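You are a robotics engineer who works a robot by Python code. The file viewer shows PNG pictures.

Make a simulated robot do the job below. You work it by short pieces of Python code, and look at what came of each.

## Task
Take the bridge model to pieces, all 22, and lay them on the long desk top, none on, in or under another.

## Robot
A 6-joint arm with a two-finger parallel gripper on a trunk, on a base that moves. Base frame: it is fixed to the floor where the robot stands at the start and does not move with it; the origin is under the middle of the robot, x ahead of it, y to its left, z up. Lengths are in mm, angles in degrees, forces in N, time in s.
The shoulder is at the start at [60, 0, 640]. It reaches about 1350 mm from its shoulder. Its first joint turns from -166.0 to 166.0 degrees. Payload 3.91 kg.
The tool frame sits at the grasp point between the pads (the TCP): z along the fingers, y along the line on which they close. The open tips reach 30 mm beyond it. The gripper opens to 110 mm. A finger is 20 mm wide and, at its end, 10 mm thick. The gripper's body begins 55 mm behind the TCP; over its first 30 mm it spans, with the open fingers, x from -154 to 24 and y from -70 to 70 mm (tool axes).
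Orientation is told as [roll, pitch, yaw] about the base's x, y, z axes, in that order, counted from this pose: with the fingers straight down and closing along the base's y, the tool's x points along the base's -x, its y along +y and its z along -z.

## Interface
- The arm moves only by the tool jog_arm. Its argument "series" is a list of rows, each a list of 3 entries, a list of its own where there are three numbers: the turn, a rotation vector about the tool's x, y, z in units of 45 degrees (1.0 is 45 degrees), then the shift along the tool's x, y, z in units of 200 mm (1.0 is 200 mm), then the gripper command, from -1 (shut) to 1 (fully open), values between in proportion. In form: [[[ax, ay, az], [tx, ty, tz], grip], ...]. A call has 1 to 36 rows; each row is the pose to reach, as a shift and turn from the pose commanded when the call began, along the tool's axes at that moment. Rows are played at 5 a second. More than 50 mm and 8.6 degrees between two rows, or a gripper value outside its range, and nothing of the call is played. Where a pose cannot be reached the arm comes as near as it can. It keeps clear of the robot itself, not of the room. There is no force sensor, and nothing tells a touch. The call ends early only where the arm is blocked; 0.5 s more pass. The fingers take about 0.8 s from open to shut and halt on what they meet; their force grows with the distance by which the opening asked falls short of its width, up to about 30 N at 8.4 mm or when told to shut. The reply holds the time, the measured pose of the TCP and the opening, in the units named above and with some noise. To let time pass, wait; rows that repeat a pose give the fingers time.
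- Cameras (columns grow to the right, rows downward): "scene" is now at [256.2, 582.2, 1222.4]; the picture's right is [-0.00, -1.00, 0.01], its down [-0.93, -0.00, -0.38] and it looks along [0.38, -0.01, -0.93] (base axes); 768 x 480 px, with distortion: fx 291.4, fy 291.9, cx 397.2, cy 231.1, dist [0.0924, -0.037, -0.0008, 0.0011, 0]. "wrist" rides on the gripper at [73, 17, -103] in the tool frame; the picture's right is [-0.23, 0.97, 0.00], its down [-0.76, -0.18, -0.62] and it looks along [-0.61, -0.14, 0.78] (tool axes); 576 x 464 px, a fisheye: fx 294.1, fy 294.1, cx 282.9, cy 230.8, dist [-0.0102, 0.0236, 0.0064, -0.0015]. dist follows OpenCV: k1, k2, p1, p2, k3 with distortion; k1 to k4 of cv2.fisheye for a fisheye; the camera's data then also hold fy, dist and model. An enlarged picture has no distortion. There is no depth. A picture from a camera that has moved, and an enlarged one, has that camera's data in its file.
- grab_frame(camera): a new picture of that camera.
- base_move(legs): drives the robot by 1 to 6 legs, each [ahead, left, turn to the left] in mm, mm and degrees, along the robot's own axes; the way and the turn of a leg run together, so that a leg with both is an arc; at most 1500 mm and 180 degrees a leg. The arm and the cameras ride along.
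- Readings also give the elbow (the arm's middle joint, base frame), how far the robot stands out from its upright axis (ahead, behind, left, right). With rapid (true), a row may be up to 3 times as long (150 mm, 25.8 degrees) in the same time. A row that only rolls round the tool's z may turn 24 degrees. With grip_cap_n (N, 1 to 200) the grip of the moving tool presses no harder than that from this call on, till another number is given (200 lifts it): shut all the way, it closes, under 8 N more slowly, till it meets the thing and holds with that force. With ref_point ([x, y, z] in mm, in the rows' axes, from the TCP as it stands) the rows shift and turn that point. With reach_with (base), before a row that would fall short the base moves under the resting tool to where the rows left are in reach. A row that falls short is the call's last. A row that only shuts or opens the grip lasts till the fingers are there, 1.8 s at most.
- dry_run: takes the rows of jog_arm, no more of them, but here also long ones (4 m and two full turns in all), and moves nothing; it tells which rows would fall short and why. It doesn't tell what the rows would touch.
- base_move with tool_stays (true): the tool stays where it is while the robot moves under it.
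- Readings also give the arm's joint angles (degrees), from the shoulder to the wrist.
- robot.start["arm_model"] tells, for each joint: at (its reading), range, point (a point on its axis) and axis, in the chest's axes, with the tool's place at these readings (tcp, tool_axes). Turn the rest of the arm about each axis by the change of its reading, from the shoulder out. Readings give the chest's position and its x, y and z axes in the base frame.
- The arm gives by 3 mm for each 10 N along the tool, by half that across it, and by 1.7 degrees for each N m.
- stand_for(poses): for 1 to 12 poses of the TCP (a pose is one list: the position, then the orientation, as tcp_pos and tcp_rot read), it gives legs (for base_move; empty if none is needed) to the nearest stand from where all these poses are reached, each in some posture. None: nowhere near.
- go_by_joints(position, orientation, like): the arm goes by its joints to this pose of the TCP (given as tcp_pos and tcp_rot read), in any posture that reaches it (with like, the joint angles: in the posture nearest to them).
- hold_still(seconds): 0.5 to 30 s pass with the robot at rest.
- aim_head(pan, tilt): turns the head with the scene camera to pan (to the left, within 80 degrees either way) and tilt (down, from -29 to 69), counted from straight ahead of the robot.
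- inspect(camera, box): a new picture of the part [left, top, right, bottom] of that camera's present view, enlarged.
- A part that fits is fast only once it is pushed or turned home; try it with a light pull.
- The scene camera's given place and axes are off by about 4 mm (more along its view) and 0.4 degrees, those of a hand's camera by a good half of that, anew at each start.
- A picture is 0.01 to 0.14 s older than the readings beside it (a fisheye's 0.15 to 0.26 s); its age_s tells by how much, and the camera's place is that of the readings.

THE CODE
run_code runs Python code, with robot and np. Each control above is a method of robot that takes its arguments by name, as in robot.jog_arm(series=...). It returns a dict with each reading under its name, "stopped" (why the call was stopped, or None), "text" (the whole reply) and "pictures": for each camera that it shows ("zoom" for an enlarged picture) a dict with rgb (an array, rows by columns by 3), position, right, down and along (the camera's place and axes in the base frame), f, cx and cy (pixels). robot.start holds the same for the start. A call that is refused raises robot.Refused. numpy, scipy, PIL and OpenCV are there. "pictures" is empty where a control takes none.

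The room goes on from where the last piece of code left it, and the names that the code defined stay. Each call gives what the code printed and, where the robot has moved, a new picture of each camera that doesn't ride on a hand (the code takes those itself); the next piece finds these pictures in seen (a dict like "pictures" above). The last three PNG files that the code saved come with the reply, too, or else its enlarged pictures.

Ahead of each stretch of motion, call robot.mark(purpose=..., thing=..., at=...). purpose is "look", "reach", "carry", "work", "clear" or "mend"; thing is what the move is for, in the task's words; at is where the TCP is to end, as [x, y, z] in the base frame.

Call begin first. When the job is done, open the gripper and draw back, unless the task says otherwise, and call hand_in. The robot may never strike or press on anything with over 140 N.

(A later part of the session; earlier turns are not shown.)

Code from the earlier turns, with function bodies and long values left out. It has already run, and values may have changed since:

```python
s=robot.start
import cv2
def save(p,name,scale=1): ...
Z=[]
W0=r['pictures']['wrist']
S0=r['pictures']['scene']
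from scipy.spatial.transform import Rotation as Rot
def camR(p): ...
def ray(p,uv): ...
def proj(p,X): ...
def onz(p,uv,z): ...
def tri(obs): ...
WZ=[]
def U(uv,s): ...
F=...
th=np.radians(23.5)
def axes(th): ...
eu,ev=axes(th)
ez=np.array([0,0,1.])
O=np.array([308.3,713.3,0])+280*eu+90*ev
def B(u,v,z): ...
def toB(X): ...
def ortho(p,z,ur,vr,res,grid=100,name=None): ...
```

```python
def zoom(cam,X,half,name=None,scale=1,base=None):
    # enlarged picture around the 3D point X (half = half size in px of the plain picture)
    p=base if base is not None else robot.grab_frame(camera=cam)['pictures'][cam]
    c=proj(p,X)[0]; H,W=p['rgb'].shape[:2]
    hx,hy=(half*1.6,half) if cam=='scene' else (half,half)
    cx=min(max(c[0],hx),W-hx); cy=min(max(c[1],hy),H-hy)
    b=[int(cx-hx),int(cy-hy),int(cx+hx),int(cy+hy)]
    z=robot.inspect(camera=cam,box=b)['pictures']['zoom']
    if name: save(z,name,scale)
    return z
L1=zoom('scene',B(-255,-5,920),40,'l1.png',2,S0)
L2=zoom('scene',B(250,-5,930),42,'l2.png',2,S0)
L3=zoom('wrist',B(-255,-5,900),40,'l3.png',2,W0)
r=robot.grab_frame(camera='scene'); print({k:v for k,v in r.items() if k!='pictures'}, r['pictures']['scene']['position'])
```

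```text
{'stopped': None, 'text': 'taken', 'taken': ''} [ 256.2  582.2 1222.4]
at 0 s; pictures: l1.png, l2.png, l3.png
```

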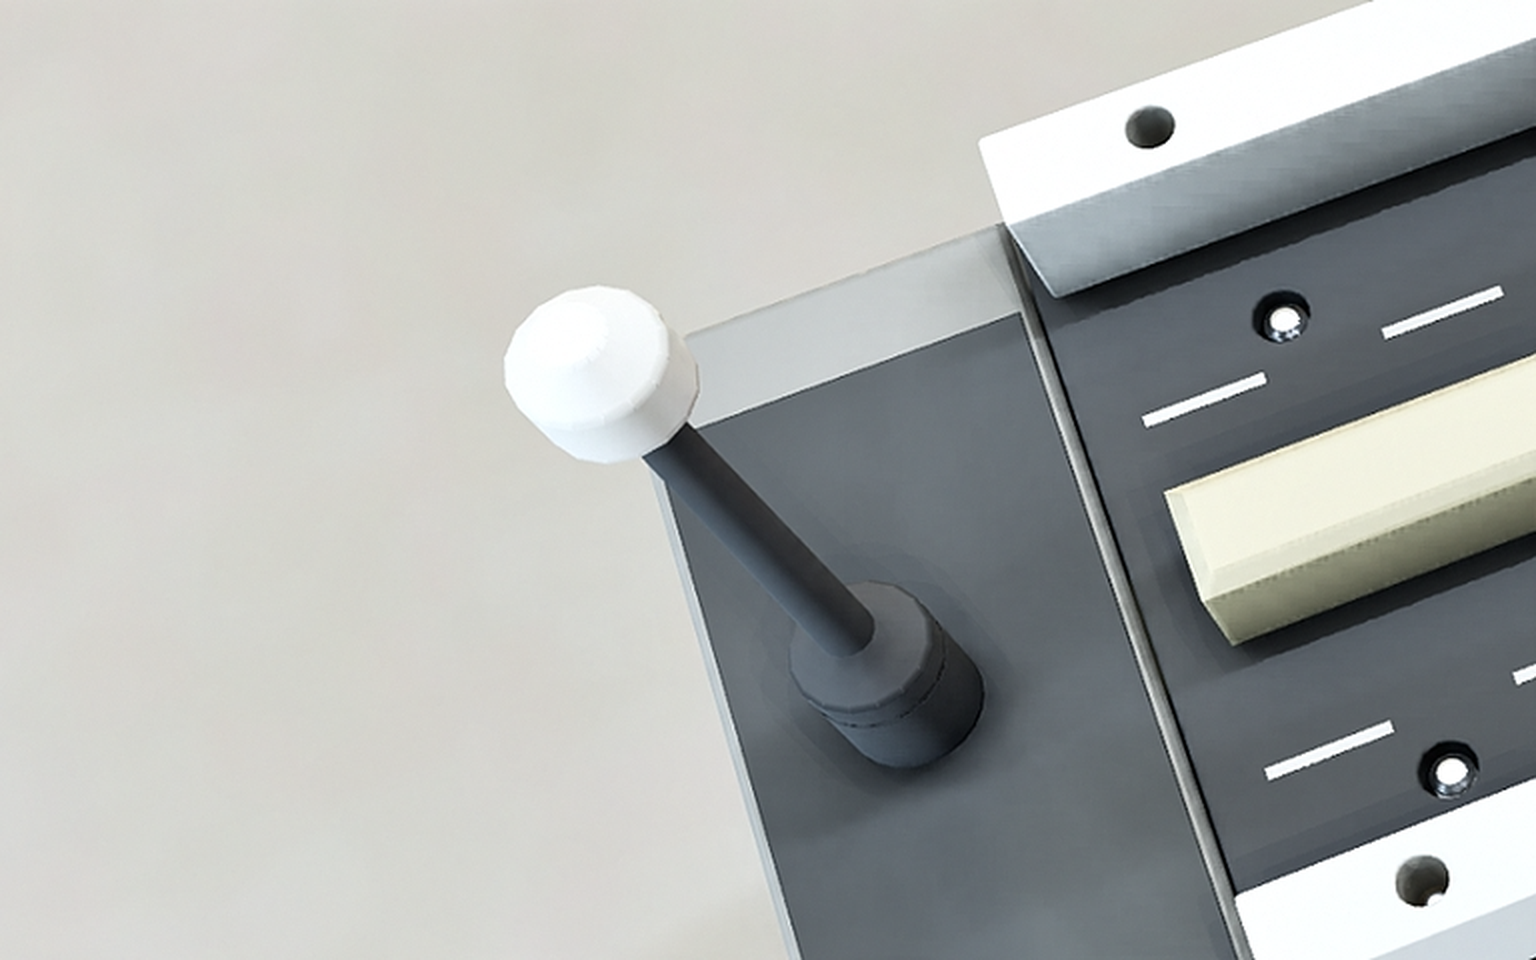

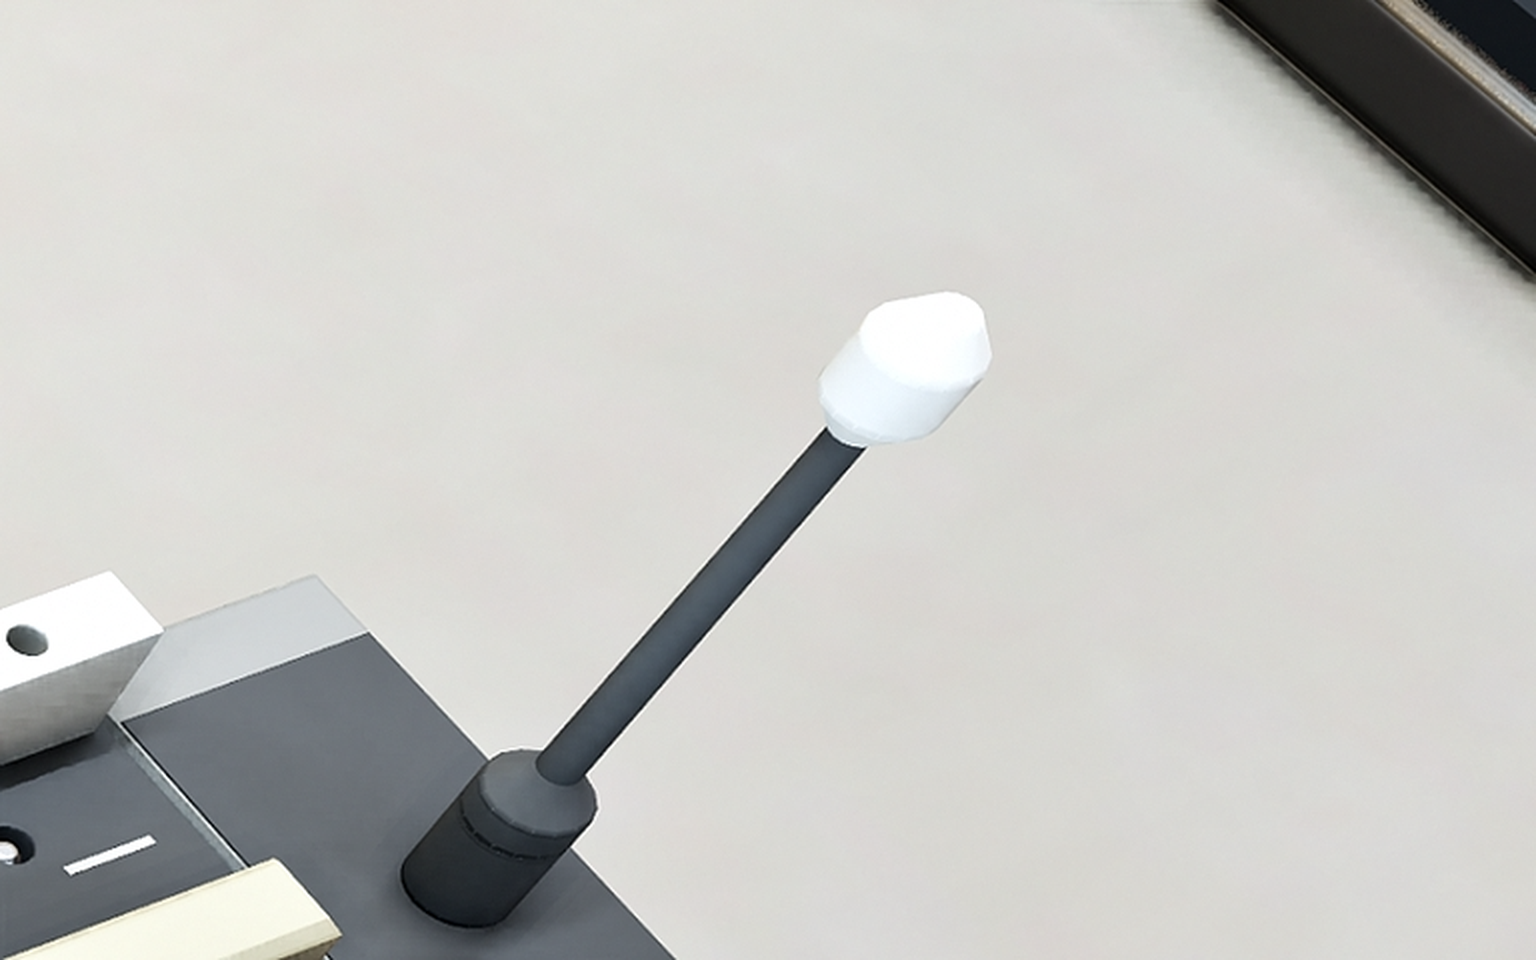

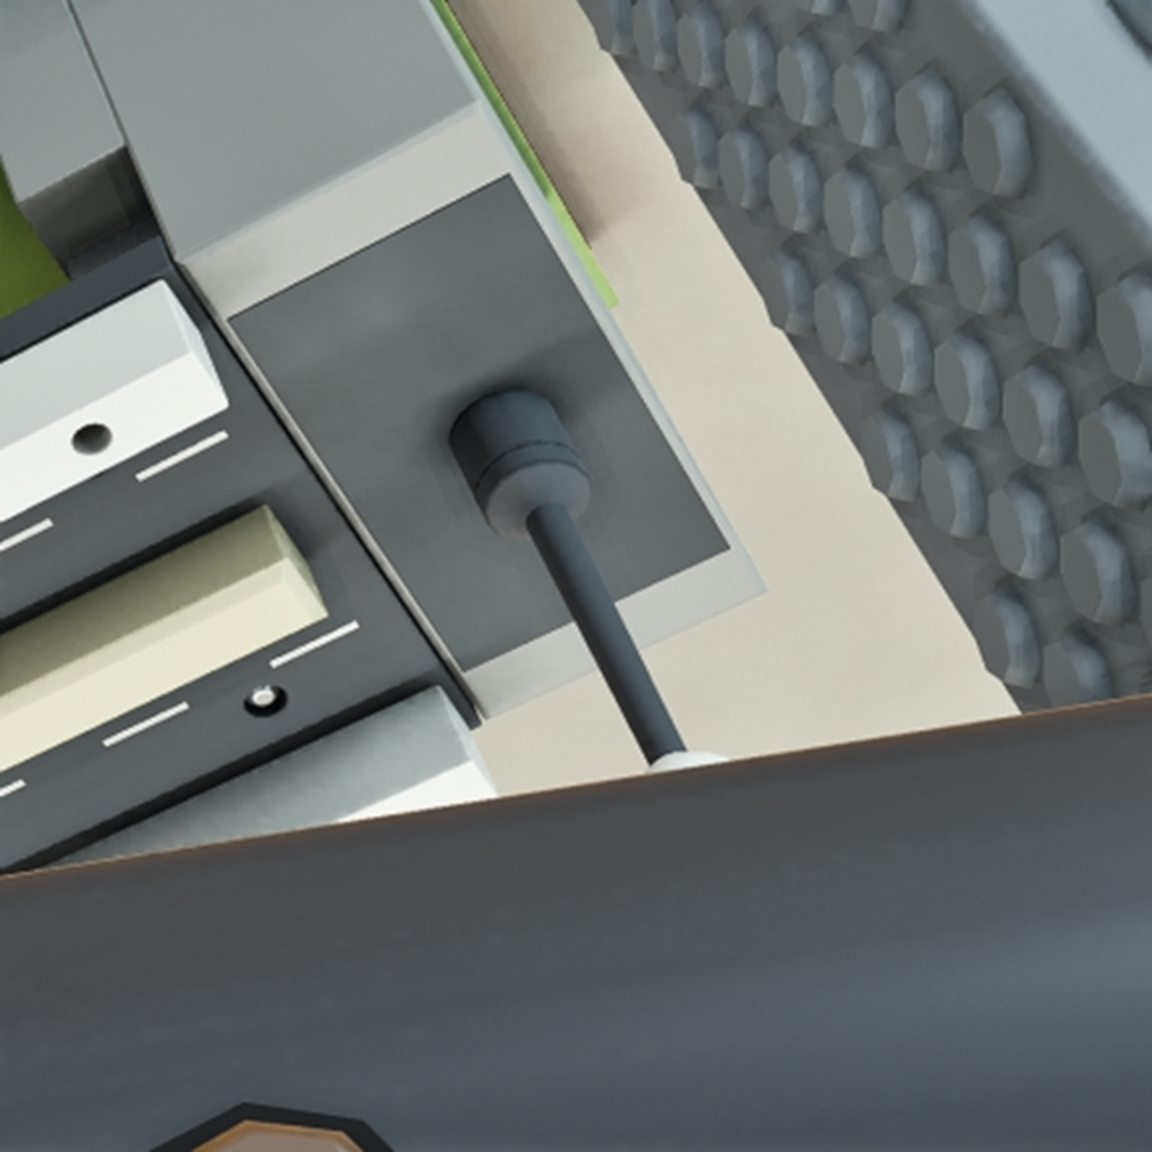

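```python
X,e=tri([(L1,U((846,626),2)),(L3,U((548,524),2))]); print('post foot',toB(X),e)
def heightAt(p,uv,P):
    d=ray(p,uv)[0]; o=p['position']; t=((P-o)[:2]@d[:2])/(d[:2]@d[:2]); Y=o+t*d
    return toB(Y)
print('foot bottom',toB(onz(L1,U((905,693),2),871)))
print('head top',heightAt(L1,U((574,344),2),X),'head cyl top',heightAt(L1,U((588,360),2),X))
print('dia foot',np.linalg.norm(onz(L1,U((789,665),2),888)-onz(L1,U((945,635),2),888)),'dia head',np.linalg.norm(onz(L1,U((505,370),2),955)-onz(L1,U((670,350),2),955)))
X2=onz(L2,U((460,880),2),871)[0]; print('R foot',toB(X2))
for n,uv in [('top',(957,310)),('cyltop',(925,345)),('cylbot',(882,398)),('postfoot',(561,768)),('foot top',(538,793))]: print(n,heightAt(L2,U(uv,2),X2))

R0=np.diag([-1.,1,-1])
def Rrpy(rpy): return Rot.from_euler('xyz',rpy,degrees=True).as_matrix()@R0
def rpyR(R): return Rot.from_matrix(R@R0.T).as_euler('xyz',degrees=True)
def gcmd(w): return float(np.clip(w/55.-1,-1,1))
ST={'p':np.array(s['tcp_pos']),'R':Rrpy(s['tcp_rot']),'g':110.,'last':s}
def rows_of(poses):
    p0,Rc=ST['p'],ST['R']; out=[]
    for p,R,g in poses:
        rv=Rot.from_matrix(Rc.T@R).as_rotvec(degrees=True)/45
        out.append([[float(x) for x in rv],[float(x) for x in Rc.T@(p-p0)/200],gcmd(g)])
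    return out
def path(wps,vmax=220,acc=450,wmax=40,v0=0):
    """wps: list of dict(p, R?, g?, r (blend radius), v (speed limit of the leg that ends here)); gives poses at 5 Hz"""
    P=[ST['p']]+[np.array(w['p'],float) for w in wps]
    Rs=[ST['R']]; G=[ST['g']]
    for w in wps: Rs.append(w.get('R',Rs[-1])); G.append(w.get('g',G[-1]))
    n=len(wps); Ls=[max(np.linalg.norm(P[i+1]-P[i]),1e-6) for i in range(n)]
    S=np.r_[0,np.cumsum(Ls)]
    ss=np.linspace(0,S[-1],max(int(S[-1]*2),20))
    pts=np.stack([np.interp(ss,S,[p[k] for p in P]) for k in range(3)],1)
    for i in range(1,n):
        r=min(wps[i-1].get('r',0),Ls[i-1]*(1 if i==1 else .6),Ls[i]*(1 if i==n-1 else .6))
        if r<=0: continue
        a=P[i]-(P[i]-P[i-1])/Ls[i-1]*r; b=P[i]+(P[i+1]-P[i])/Ls[i]*r
        m=(ss>S[i]-r)&(ss<S[i]+r); t=((ss[m]-S[i]+r)/(2*r))[:,None]
        pts[m]=(1-t)**2*a+2*t*(1-t)*P[i]+t*t*b
    leg=np.clip(np.searchsorted(S,ss,side='left')-1,0,n-1); fr=(ss-S[leg])/np.array(Ls)[leg]
    rvs=[Rot.from_matrix(Rs[i].T@Rs[i+1]).as_rotvec() for i in range(n)]
    ds=np.maximum(np.linalg.norm(np.diff(pts,axis=0),axis=1),1e-6)
    vl=np.array([min(wps[i].get('v',vmax),vmax,wmax*Ls[i]/max(np.degrees(np.linalg.norm(rvs[i])),1e-6)*.8) for i in leg],float)
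    vl[0]=min(vl[0],12); vl[-1]=min(vl[-1],8)
    for i in range(1,len(vl)): vl[i]=min(vl[i],np.sqrt(vl[i-1]**2+2*acc*ds[i-1]))
    for i in range(len(vl)-2,-1,-1): vl[i]=min(vl[i],np.sqrt(vl[i+1]**2+2*acc*ds[i]))
    T=np.r_[0,np.cumsum(ds/((vl[1:]+vl[:-1])/2))]
    N=int(np.ceil(T[-1]/.2)); out=[]
    for k in range(1,N+1):
        sk=np.interp(T[-1]*k/N,T,ss); i=int(np.clip(np.searchsorted(S,sk-1e-9)-1,0,n-1)); f=min((sk-S[i])/Ls[i],1)
        p=np.array([np.interp(sk,ss,pts[:,j]) for j in range(3)])
        out.append((p,Rs[i]@Rot.from_rotvec(rvs[i]*f).as_matrix(),G[i]+(G[i+1]-G[i])*f))
    return out
LOG=[]
def play(poses,**kw):
    r=None
    for i in range(0,len(poses),36):
        ch=poses[i:i+36]
        r=robot.jog_arm(series=rows_of(ch),**kw)
        ST['p'],ST['R'],ST['g']=ch[-1]; ST['last']=r
        dp=np.array(r['tcp_pos'])-ST['p']; dr=Rot.from_matrix(Rrpy(r['tcp_rot'])@ST['R'].T).as_rotvec(degrees=True)
        LOG.append((r['t'],ST['p'].copy(),dp,dr,r['grip_width']))
        print('t',r['t'],'rows',len(ch),'at',toB(r['tcp_pos']),'err',np.array([dp@eu,dp@ev,dp[2]]),'rot err',dr.round(2).tolist(),'grip',r['grip_width'],'stopped',r['stopped'])
        if r['stopped'] or np.linalg.norm(dp)>6:
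            print(r['text']); raise RuntimeError('move stopped or off')
    return r
def dry(poses):
    r=robot.dry_run(series=rows_of(poses[::max(1,int(np.ceil(len(poses)/35)))]+[poses[-1]])); print(r['text'])
def mark(purpose,thing,at): robot.mark(purpose=purpose,thing=thing,at=[round(float(x),1) for x in at])
RA=Rrpy([0,0,-66.5])
pp=path([dict(p=B(-255,-5,1040),R=RA,g=45)])
print(len(pp)); dry(pp)
```

```text
post foot [-257.7   -6.3  892.3] [0.5, 0.5]
foot bottom [[-258.4   -5.   871. ]]
head top [-257.4   -6.2  953.7] head cyl top [-257.5   -6.2  950.9]
dia foot 15.773340724230318 dia head 13.708205767688522
R foot [250.7  -6.5 871. ]
top [250.6  -6.3 954.4]
cyltop [250.5  -6.2 950. ]
cylbot [250.7  -6.5 943.5]
postfoot [250.8  -6.7 890.2]
foot top [250.7  -6.6 886. ]
12
every row is in reach
at 0 s; pictures: scene
```

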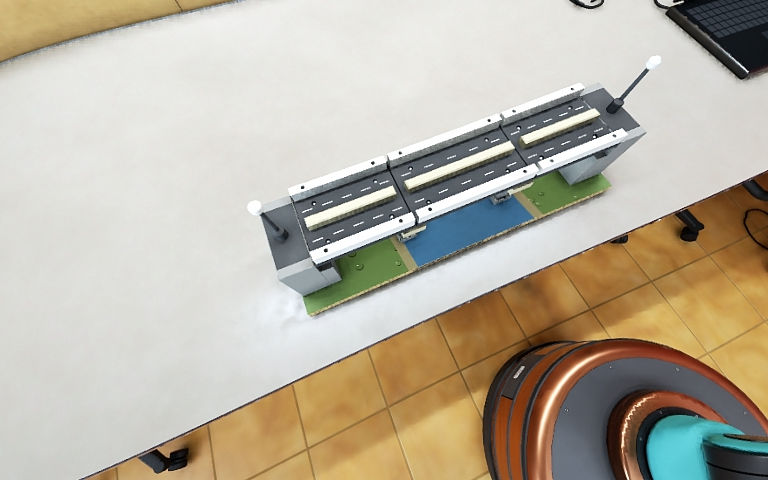

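```python
VIEWS=[]   # (cam, view id, tcp reading, zoom pic)
def collect(vid,pts_scene=(),pts_wrist=(),hs=45,hw=45):
    out={}
    for cam,pts,h in (('scene',pts_scene,hs),('wrist',pts_wrist,hw)):
        base=robot.grab_frame(camera=cam)['pictures'][cam]; out[cam]=base
        for X in pts:
            VIEWS.append(dict(cam=cam,vid=vid,z=zoom(cam,X,h,base=base),base=base,tcp=np.array(ST['last']['tcp_pos']),rot=np.array(ST['last']['tcp_rot']),head=ST['last'].get('head pan, tilt')))
    return out
collect(0,[B(u,v,880) for u,v in [(-200,-5),(-100,-5),(60,-5),(170,-5)]],[B(-190,-30,880),B(-100,-50,885)],hs=50)
mark('reach','left lamp of the bridge model',B(-257.6,-6,1015))
pp=path([dict(p=B(-257.6,-6,1015),R=RA,g=40)])
r=play(pp); print(r['text'])
for c,p in r['pictures'].items(): print(c,p['position'],p['along'])
```

```text
t 4.2 rows 13 at [-259.    -6.8 1018. ] err [-1.4 -0.8  3. ] rot err [0.1, 0.26, 0.1] grip 40.7 stopped None
t: 4.2
tcp_pos: [393.0, 727.2, 1018.0]
tcp_rot: [-0.2, 0.2, -66.4]
grip_width: 40.7
joint angles: [-65.5, 20.1, 0.0, 69.9, 0.2, 89.8, 132.0]
elbow: [162.9, 224.5, 1180.4]
joints allow a turn about the tool's z of: [40.0, -300.0]
robot x, y, heading: [-1.1, 1.0, 0.0]
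stands out: [484.0, 305.0, 825.0, 305.0]
chest position: [61.5, 2.0, 639.4]
chest axes: [[1.0, 0.0, -0.0024], [0.0, 1.0, -0.0033], [0.0024, 0.0033, 1.0]]
head pan, tilt: [-0.4, -22.4]
at 4 s; pictures: scene, 020_zoom.png, 022_zoom.png, 023_zoom.png
```

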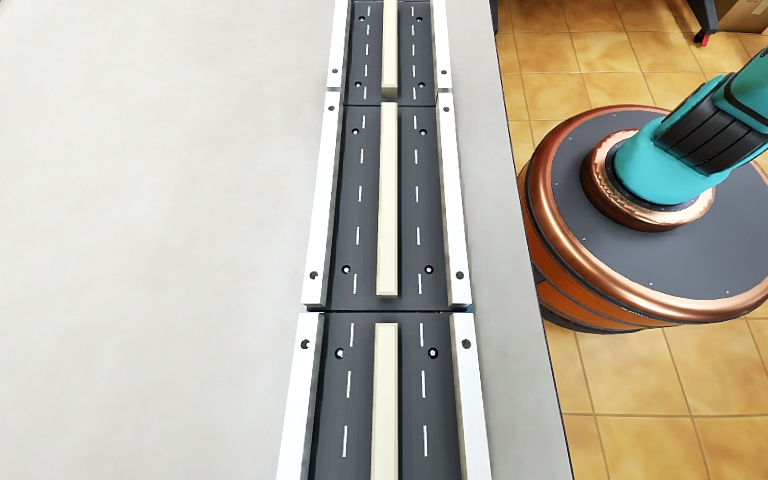

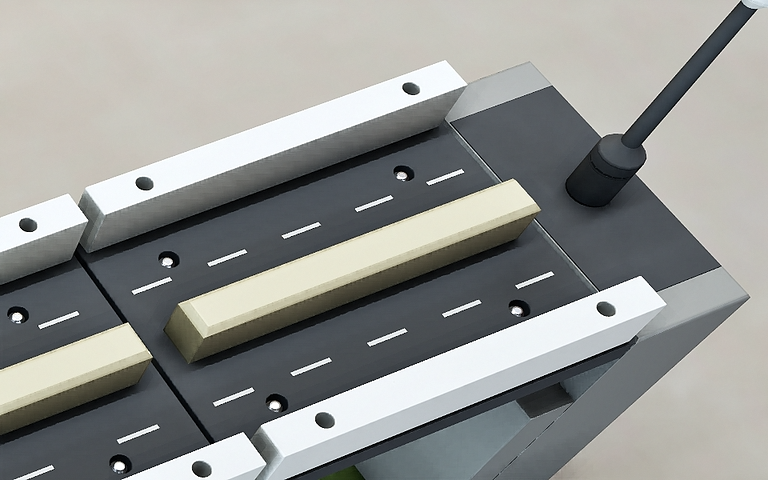

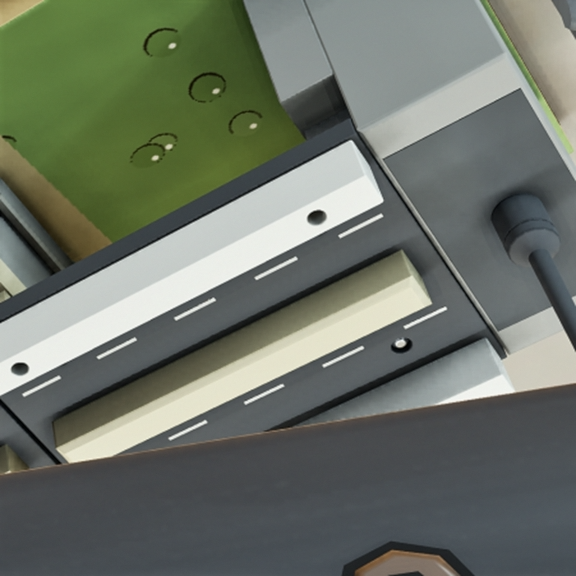

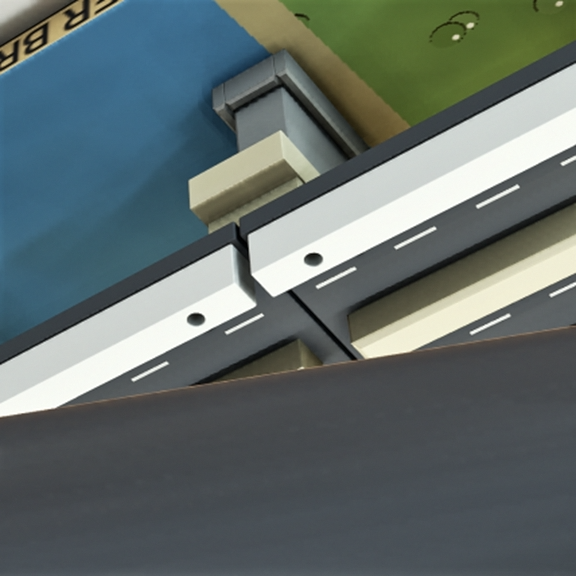

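```python
o=collect(1,[B(u,-6,885) for u in [-110,-60,75,200]],[B(-257,-6,930)],hs=70,hw=60)
save(o['wrist'],'w.png',2); save(VIEWS[-1]['z'],'wz.png',2); save(VIEWS[-4]['z'],'sz.png',2)
for c in o: print(c,o[c]['position'],toB(o[c]['position']),Rrpy(r['tcp_rot']).T@(o[c]['position']-r['tcp_pos']))
print(proj(o['wrist'],[B(-257.6,-6,954),B(-257.6,-6,892)])*2)
```

```text
scene [ 448.5  595.4 1073. ] [-116.    -8.4 1073. ] [-142.8   -2.1  -55.5]
wrist [ 378.8  798.9 1119.4] [-330.4    8.8 1119.4] [  71.7   15.3 -101.2]
[[576.1 315.3]
 [574.6 252.8]]
at 4 s; pictures: w.png, wz.png, sz.png
```

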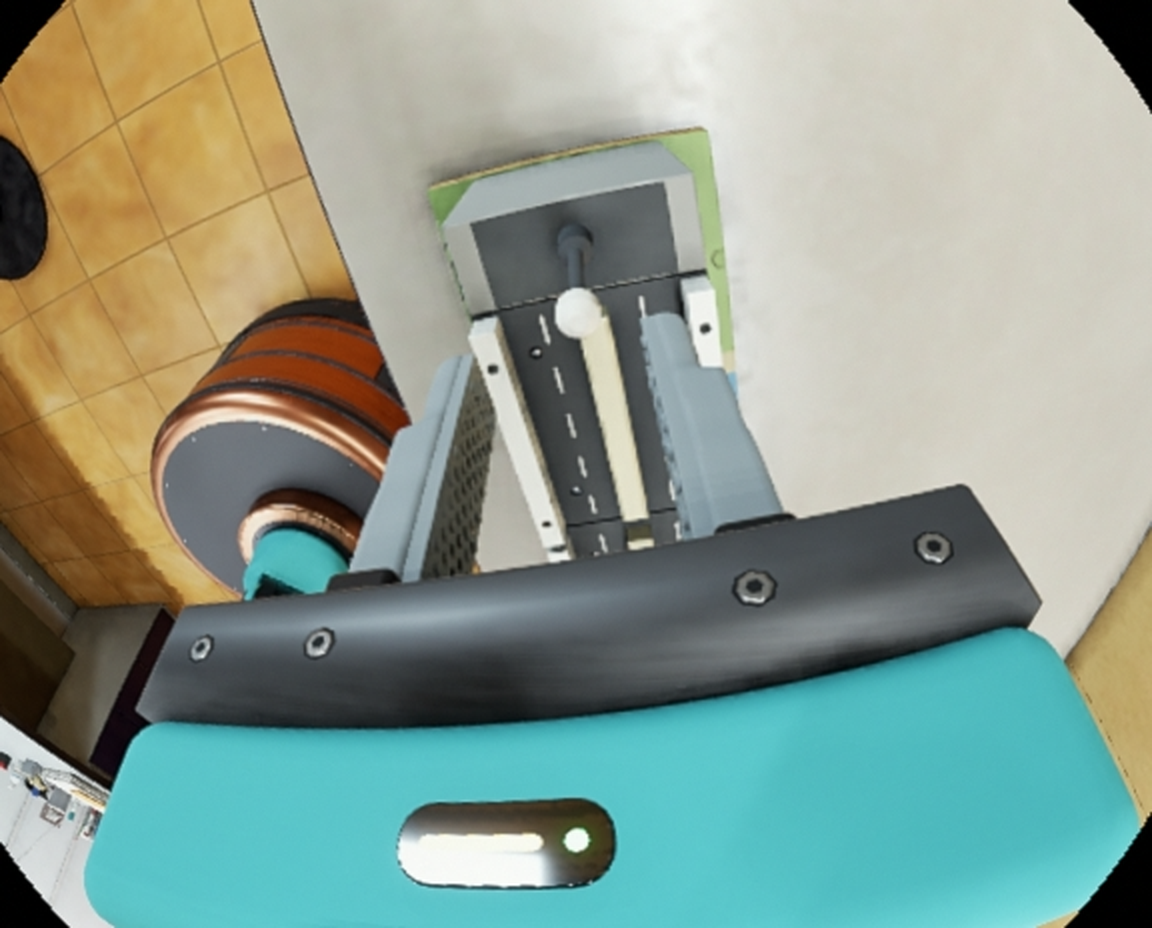

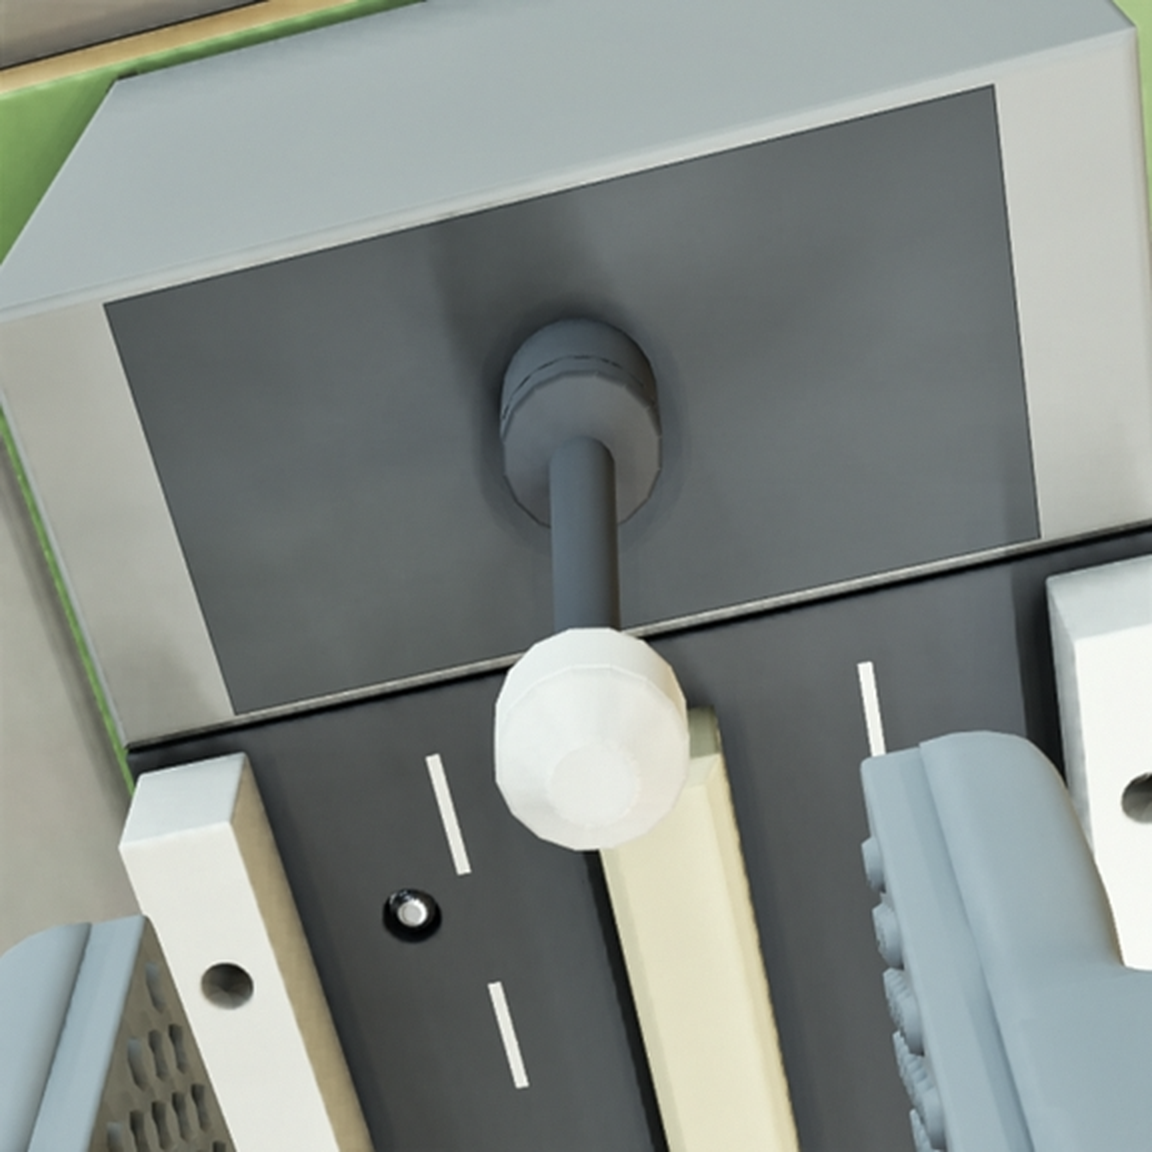

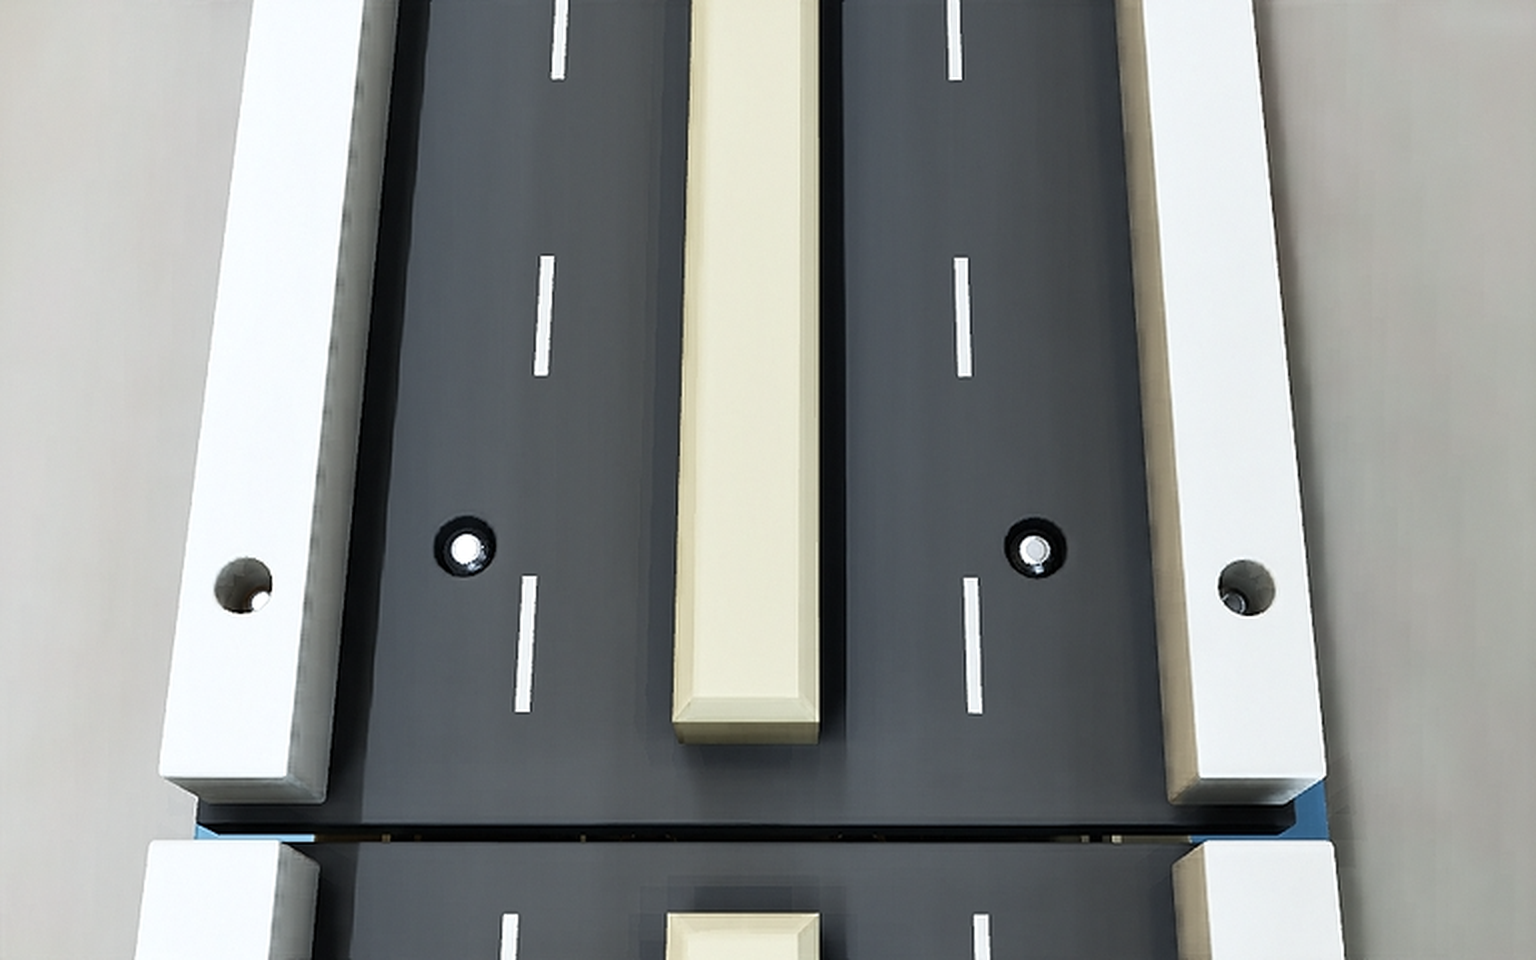

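```python
for a,b,rr in ((S0,W0,s),(o['scene'],o['wrist'],r)):
    Ra,Rb=camR(a),camR(b); Rt=Rrpy(rr['tcp_rot'])
    print('rel',(Rb.T@(a['position']-b['position'])).round(2).tolist(),Rot.from_matrix(Rb.T@Ra).as_rotvec(degrees=True).round(2).tolist())
    print(' wrist in tool',(Rt.T@(b['position']-rr['tcp_pos'])).round(2).tolist(),Rot.from_matrix(Rt.T@Rb).as_rotvec(degrees=True).round(2).tolist())
    print(' scene in tool',(Rt.T@(a['position']-rr['tcp_pos'])).round(2).tolist(),Rot.from_matrix(Rt.T@Ra).as_rotvec(degrees=True).round(2).tolist())
for i in range(3):
    p=robot.grab_frame(camera='wrist')['pictures']['wrist']; print(p['position'],p['along'].tolist())
# rail holes
HOLES={}
for i,u in enumerate([-213,-115,-74,65,106,204]):
    for n,v in (('N',-53.5),('F',41)): HOLES[f'{n}{i}']=B(u,v,888)
def findhole(z,X,rad=2.4,dbg=None):
    c=proj(z,X)[0]; H,W=z['rgb'].shape[:2]
    dist=(X-z['position'])@camR(z)[:,2]
    if dist<20: return None
    rp=rad*z['f']/dist
    if not (rp*1.5<c[0]<W-rp*1.5 and rp*1.5<c[1]<H-rp*1.5): return None
    g=cv2.GaussianBlur(z['rgb'].astype(np.float32).mean(2),(0,0),0.7)
    w=int(rp*4.5); x0,y0=max(int(c[0])-w,0),max(int(c[1])-w,0)
    sub=g[y0:int(c[1])+w,x0:int(c[0])+w]
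    top=np.percentile(sub,90)
    if top<190: return None
    m=(sub<top-55).astype(np.uint8)
    cs,_=cv2.findContours(m,cv2.RETR_LIST,cv2.CHAIN_APPROX_NONE)
    best=None
    for k in cs:
        if len(k)<12: continue
        q=k[:,0,:]
        if q.min()<=0 or q[:,0].max()>=sub.shape[1]-1 or q[:,1].max()>=sub.shape[0]-1: continue
        h=cv2.convexHull(k); A=cv2.contourArea(h)
        if not (.45<A/(np.pi*rp*rp)<1.7): continue
        M=cv2.moments(h); cc=np.array([M['m10']/A+x0,M['m01']/A+y0]); d=np.linalg.norm(cc-c)
        if best is None or d<best[0]: best=(d,cc)
    return None if best is None or best[0]>rp*2.5 else best[1]
OBS=[]
def gather(views):
    for V in views:
        for n,X in HOLES.items():
            c=findhole(V['z'],X)
            if c is not None:
                OBS.append((V,n,c)); print(V['cam'],V['vid'],n,toB(onz(V['z'],c,888))[0])
gather(VIEWS)
```

```text
rel [32.18, 138.83, 170.68] [9.19, -23.47, 166.7]
 wrist in tool [73.91, 16.15, -102.64] [-27.37, -34.41, 98.59]
 scene in tool [-142.71, -0.65, -55.35] [17.89, -17.24, -88.87]
rel [32.3, 137.88, 168.44] [9.43, -23.5, 166.6]
 wrist in tool [71.74, 15.34, -101.2] [-27.32, -34.67, 98.83]
 scene in tool [-142.8, -2.1, -55.49] [17.98, -17.28, -88.72]
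[ 378.8  798.9 1119.4] [0.1071, -0.6124, -0.7833]
[ 378.8  798.9 1119.4] [0.1071, -0.6124, -0.7833]
[ 378.8  798.9 1119.4] [0.1071, -0.6124, -0.7833]
scene 0 N0 [-212.8  -53.9  888. ]
scene 0 F0 [-212.8   40.2  888. ]
scene 0 N1 [-114.4  -54.1  888. ]
scene 0 N1 [-114.4  -54.   888. ]
scene 0 F1 [-114.5   40.   888. ]
scene 0 N2 [-73.5 -54.1 888. ]
scene 0 F2 [-73.8  39.9 888. ]
scene 0 N3 [ 65.8 -54.2 888. ]
scene 0 F3 [ 65.3  39.7 888. ]
scene 0 N4 [106.5 -54.3 888. ]
scene 0 F4 [105.9  39.6 888. ]
scene 0 F3 [ 65.3  39.6 888. ]
scene 0 N4 [106.6 -54.3 888. ]
scene 0 F4 [105.9  39.5 888. ]
scene 0 N5 [204.6 -54.3 888. ]
scene 0 F5 [203.8  39.5 888. ]
wrist 0 N0 [-212.9  -54.2  888. ]
wrist 0 N1 [-112.8  -54.5  888. ]
wrist 0 N1 [-112.9  -54.6  888. ]
wrist 0 N2 [-71.4 -54.7 888. ]
scene 1 N1 [-111.3  -50.7  888. ]
scene 1 F1 [-111.3   43.1  888. ]
scene 1 N2 [-70.8 -50.6 888. ]
scene 1 F2 [-70.8  43.  888. ]
scene 1 N2 [-70.8 -50.6 888. ]
scene 1 F2 [-70.8  43.  888. ]
scene 1 N3 [ 66.7 -50.4 888. ]
scene 1 F3 [ 66.7  42.7 888. ]
scene 1 N4 [106.7 -50.2 888. ]
scene 1 F4 [106.6  42.7 888. ]
scene 1 N3 [ 66.7 -50.4 888. ]
scene 1 F3 [ 66.6  42.8 888. ]
scene 1 N4 [106.6 -50.3 888. ]
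scene 1 F4 [106.6  42.7 888. ]
wrist 1 N0 [-211.   -54.2  888. ]
at 4 s; pictures: none, as the robot has not moved
```

```python
mark('look','left lamp and the fingers',ST['p'])
r=robot.aim_head(pan=0,tilt=36); ST['last']=r; print(r['text'])
o=collect(2,[B(u,-6,885) for u in [-110,-215]],[B(-225,-6,888)],hs=70,hw=90)
p=o['scene']; Rt=Rrpy(r['tcp_rot']); print(Rt.T@(p['position']-r['tcp_pos']),(Rt.T@p['along']).round(3).tolist())
print(toB(r['tcp_pos']))
SF=zoom('scene',B(-257.6,-6,975),70,'sf.png',2)
WF=zoom('wrist',B(-257.6,-6,988),80,'wf.png',2)
```

```text
t: 5.8
tcp_pos: [393.1, 727.3, 1017.9]
tcp_rot: [-0.2, 0.2, -66.4]
grip_width: 40.7
joint angles: [-65.5, 20.1, 0.0, 69.9, 0.2, 89.9, 132.0]
elbow: [162.9, 224.5, 1180.4]
robot x, y, heading: [-1.1, 1.0, 0.0]
stands out: [467.0, 305.0, 825.0, 305.0]
chest position: [61.5, 2.1, 639.4]
chest axes: [[1.0, 0.0, -0.0025], [0.0, 1.0, -0.0034], [0.0025, 0.0034, 1.0]]
head pan, tilt: [-0.1, 30.9]
cut short: leg 1
[-59.7  -1.6 -39.1] [0.512, -0.001, 0.859]
[-259.    -6.7 1017.9]
at 6 s; pictures: scene, sf.png, wf.png
```

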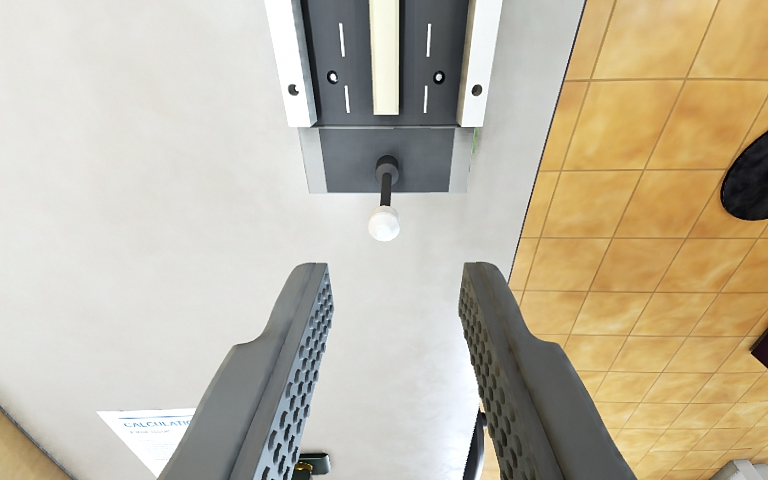

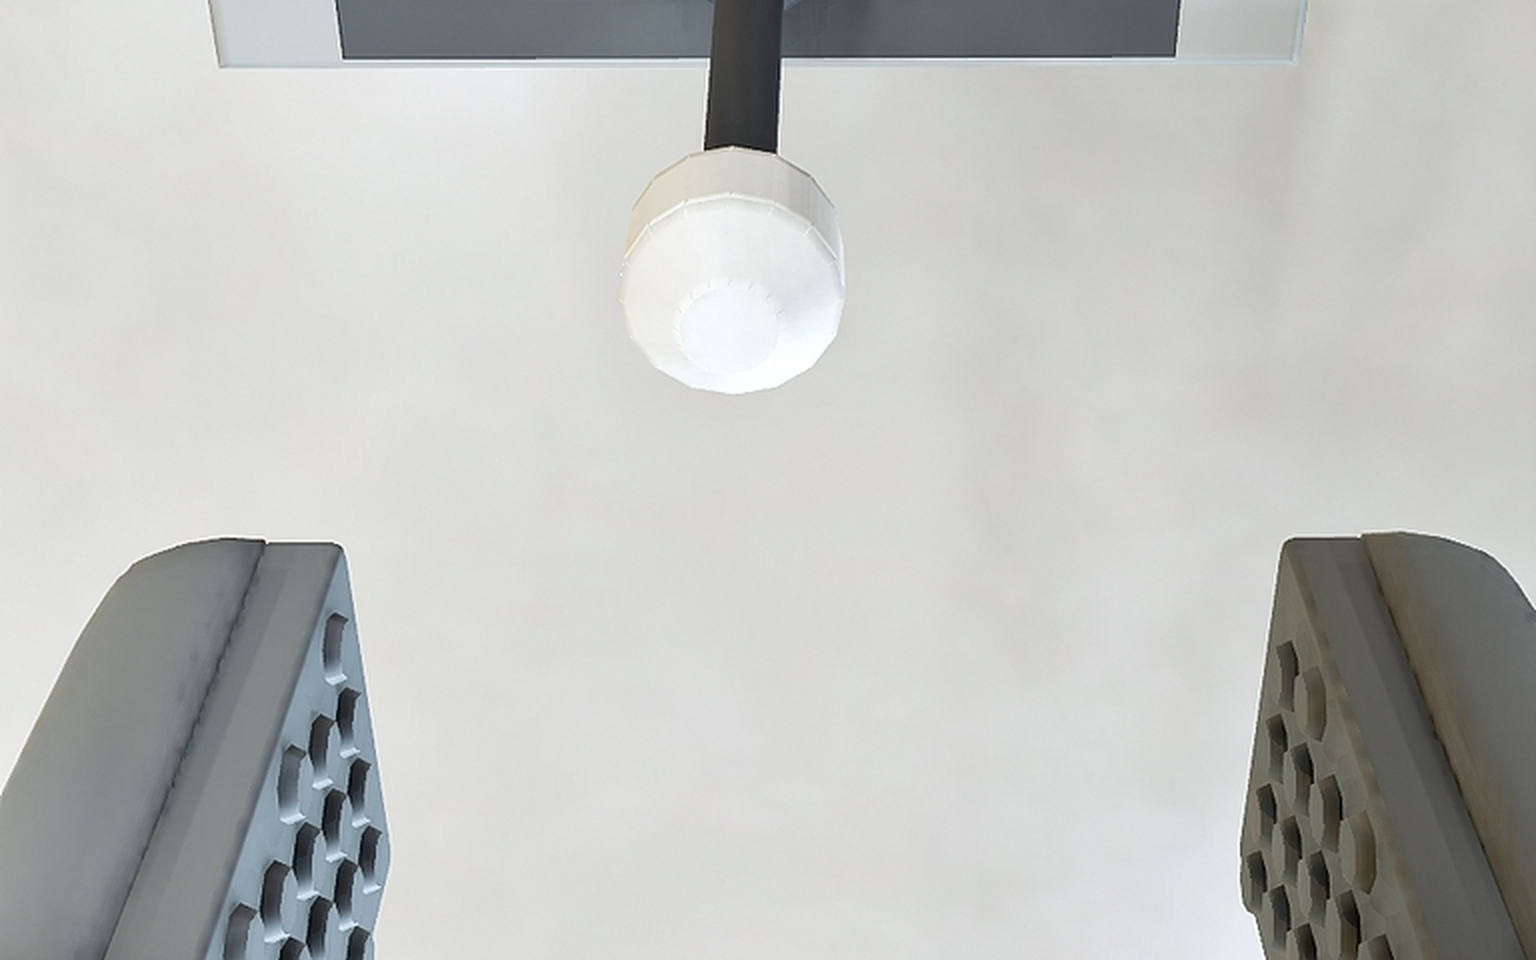

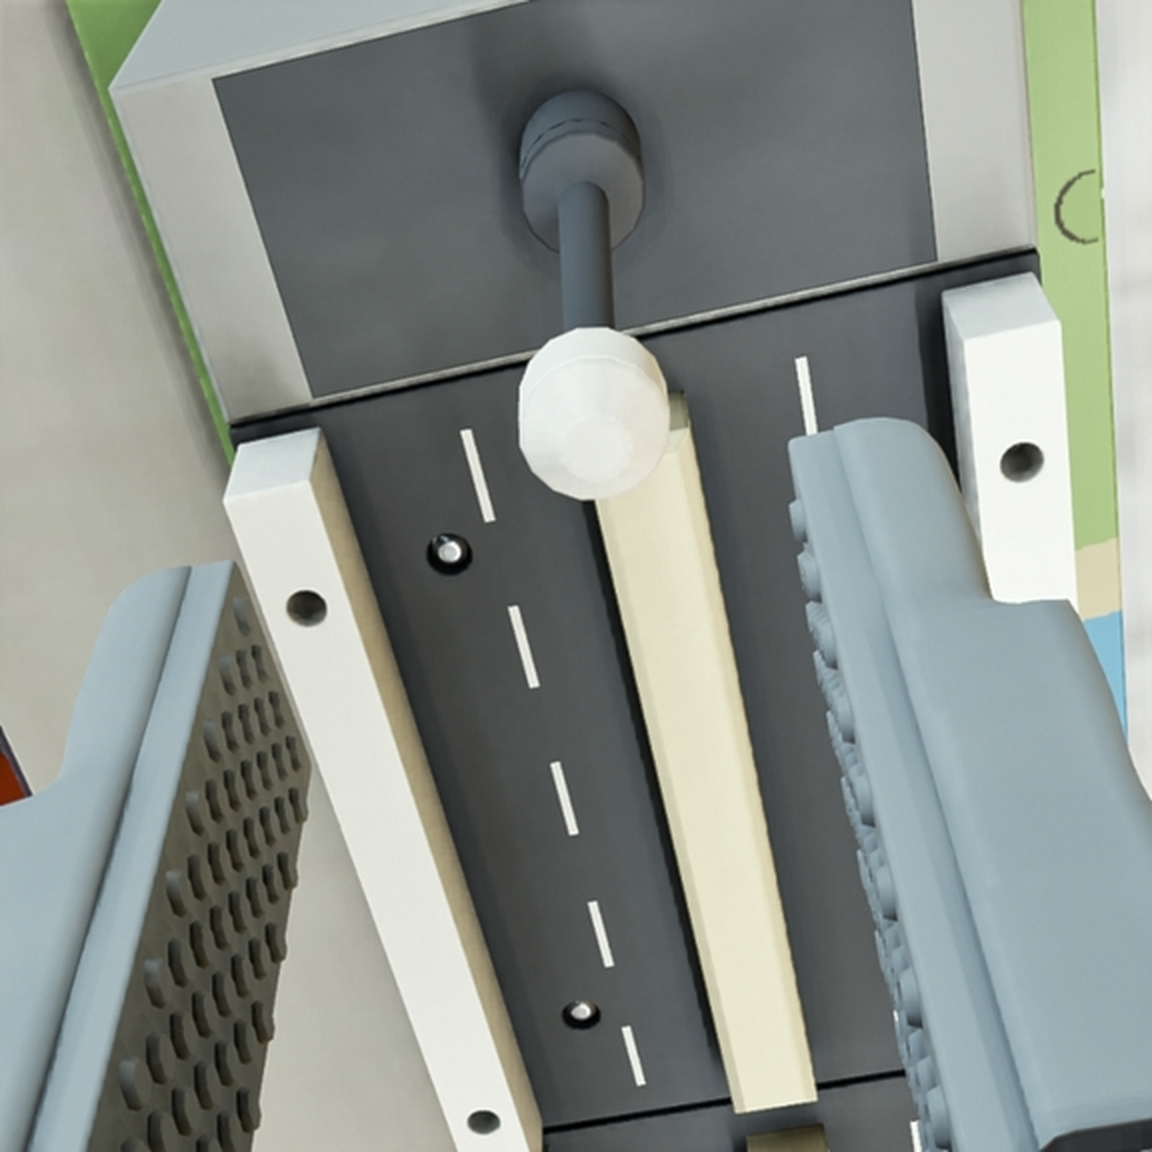

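```python
print('stopped:',r['stopped'])
b=o['wrist']; print((Rt.T@(b['position']-r['tcp_pos'])).round(2).tolist(),Rot.from_matrix(Rt.T@camR(b)).as_rotvec(degrees=True).round(2).tolist())
gather([V for V in VIEWS if V['vid']==2])
FING=[('sB',SF,U((341,546),2),(-1,1)),('sB',SF,U((1284,541),2),(-1,-1)),('sB',SF,U((390,860),2),(1,1)),('sB',SF,U((1241,865),2),(1,-1)),
      ('w',WF,U((234,562),2),(1,-1)),('w',WF,U((790,440),2),(1,1)),('w',WF,U((311,772),2),(-1,-1))]
for c,z,uv,sg in FING:
    X=np.array(r['tcp_pos'])+Rt@np.array([sg[0]*10,sg[1]*20.35,30]); print(c,sg,uv,proj(z,X)[0],z['f'])
```

```text
stopped: None
[71.74, 15.34, -101.2] [-27.31, -34.69, 98.82]
scene 2 N0 [-216.3  -49.9  888. ]
scene 2 F0 [-216.2   44.2  888. ]
scene 2 N0 [-216.3  -49.9  888. ]
scene 2 F0 [-216.2   44.3  888. ]
wrist 2 N0 [-212.   -52.4  888. ]
wrist 2 F0 [-211.7   43.6  888. ]
sB (-1, 1) [170.2 272.8] [149.9 249.9] 1007.0
sB (-1, -1) [641.8 270.2] [633.3 248.5] 1007.0
sB (1, 1) [194.8 429.8] [178.5 422.6] 1007.0
sB (1, -1) [620.2 432.2] [609.8 421.2] 1007.0
w (1, -1) [116.8 280.8] [133.5 271.2] 963.5
w (1, 1) [394.8 219.8] [401.8 213.1] 963.5
w (-1, -1) [155.2 385.8] [172. 379.] 963.5
at 6 s; pictures: none, as the robot has not moved
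```

```python
V1=[V for V in VIEWS if V['vid']==1 and V['cam']=='wrist'][0]['z']
V2=[V for V in VIEWS if V['vid']==2 and V['cam']=='wrist'][0]['z']
for z,uv in ((V1,(227,985)),(WF,(306,607))): print(toB(onz(z,U(uv,2),888)),z['f'],z['cx'],z['cy'],z['position'],z['along'].tolist())
print([ (V['vid'],n,c) for V,n,c in OBS if V['cam']=='wrist'])
print(toB(onz(o['wrist'],U((493,369),2),888)))
for z,uv in ((V1,(411,913)),(WF,(449,552))): print(toB(onz(z,U(uv,2),870)))
save(V2,'a.png',2)
```

```text
[[-211.   -54.2  888. ]] 1240.9 268.1 689.4 [ 378.8  798.9 1119.4] [0.1071, -0.6124, -0.7833]
[[-212.   -52.5  888. ]] 963.5 268.4 460.4 [ 378.9  799.  1119.3] [0.1069, -0.6125, -0.7832]
[(0, 'N0', array([316.4, 216.9])), (0, 'N1', array([ 19.5, 368.4])), (0, 'N1', array([312.9, 258.9])), (0, 'N2', array([195.7, 318.7])), (1, 'N0', array([113.1, 492.4])), (2, 'N0', array([149., 387.])), (2, 'F0', array([450.5, 325.2]))]
[[-211.7  -54.3  888. ]]
[[-205.8  -36.2  870. ]]
[[-206.7  -34.6  870. ]]
at 6 s; pictures: a.png
```

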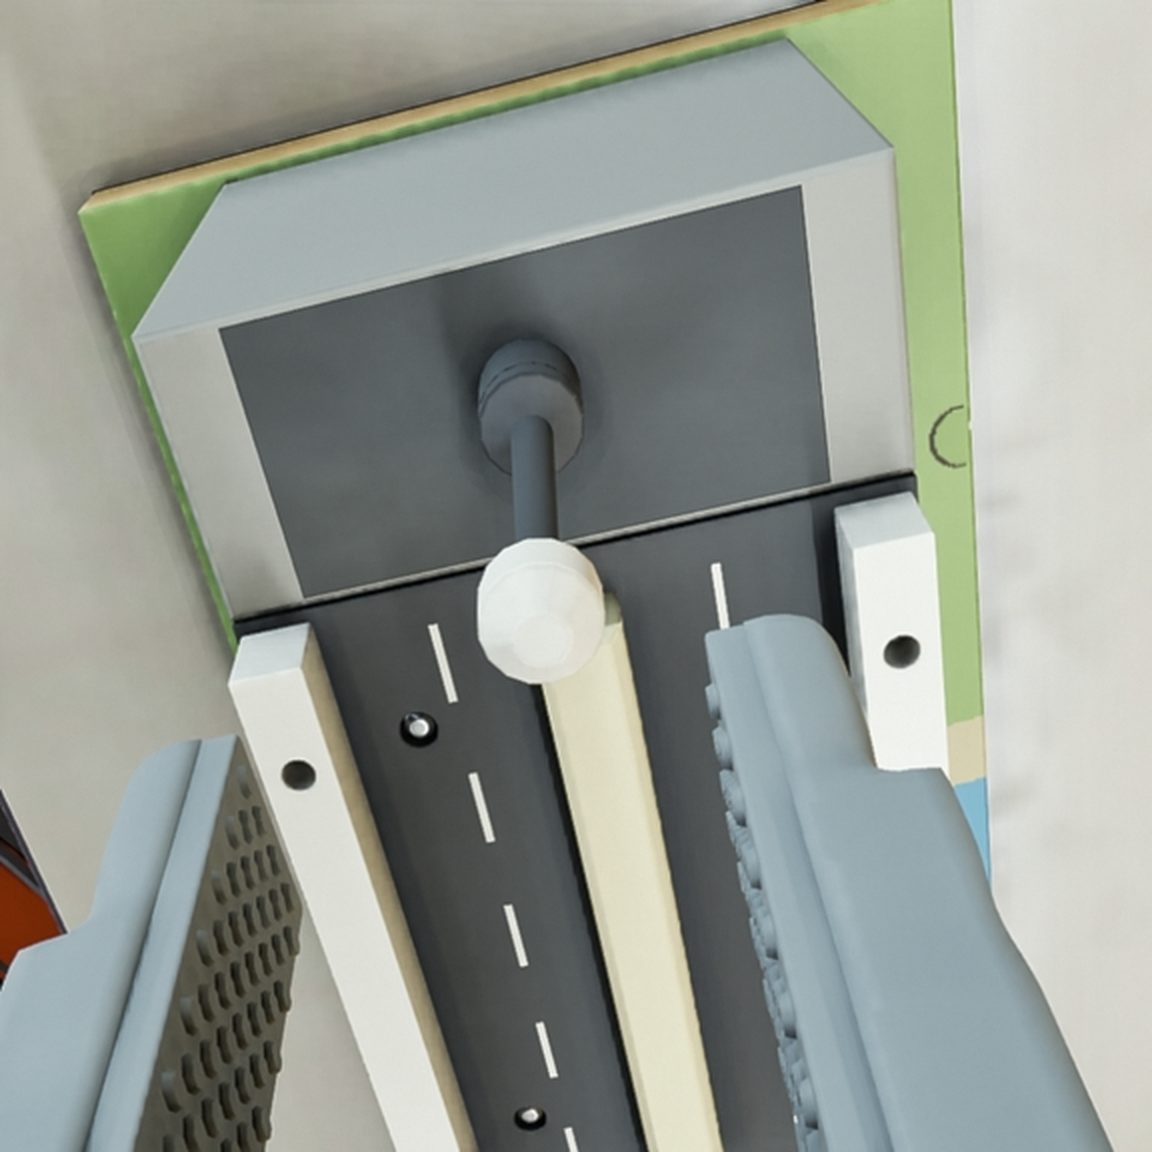

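```python
S2=zoom('scene',B(-240,-6,885),90,'a.png',2)
W2=V2
print(S2['f'])
```

```text
792.3
at 6 s; pictures: a.png
```

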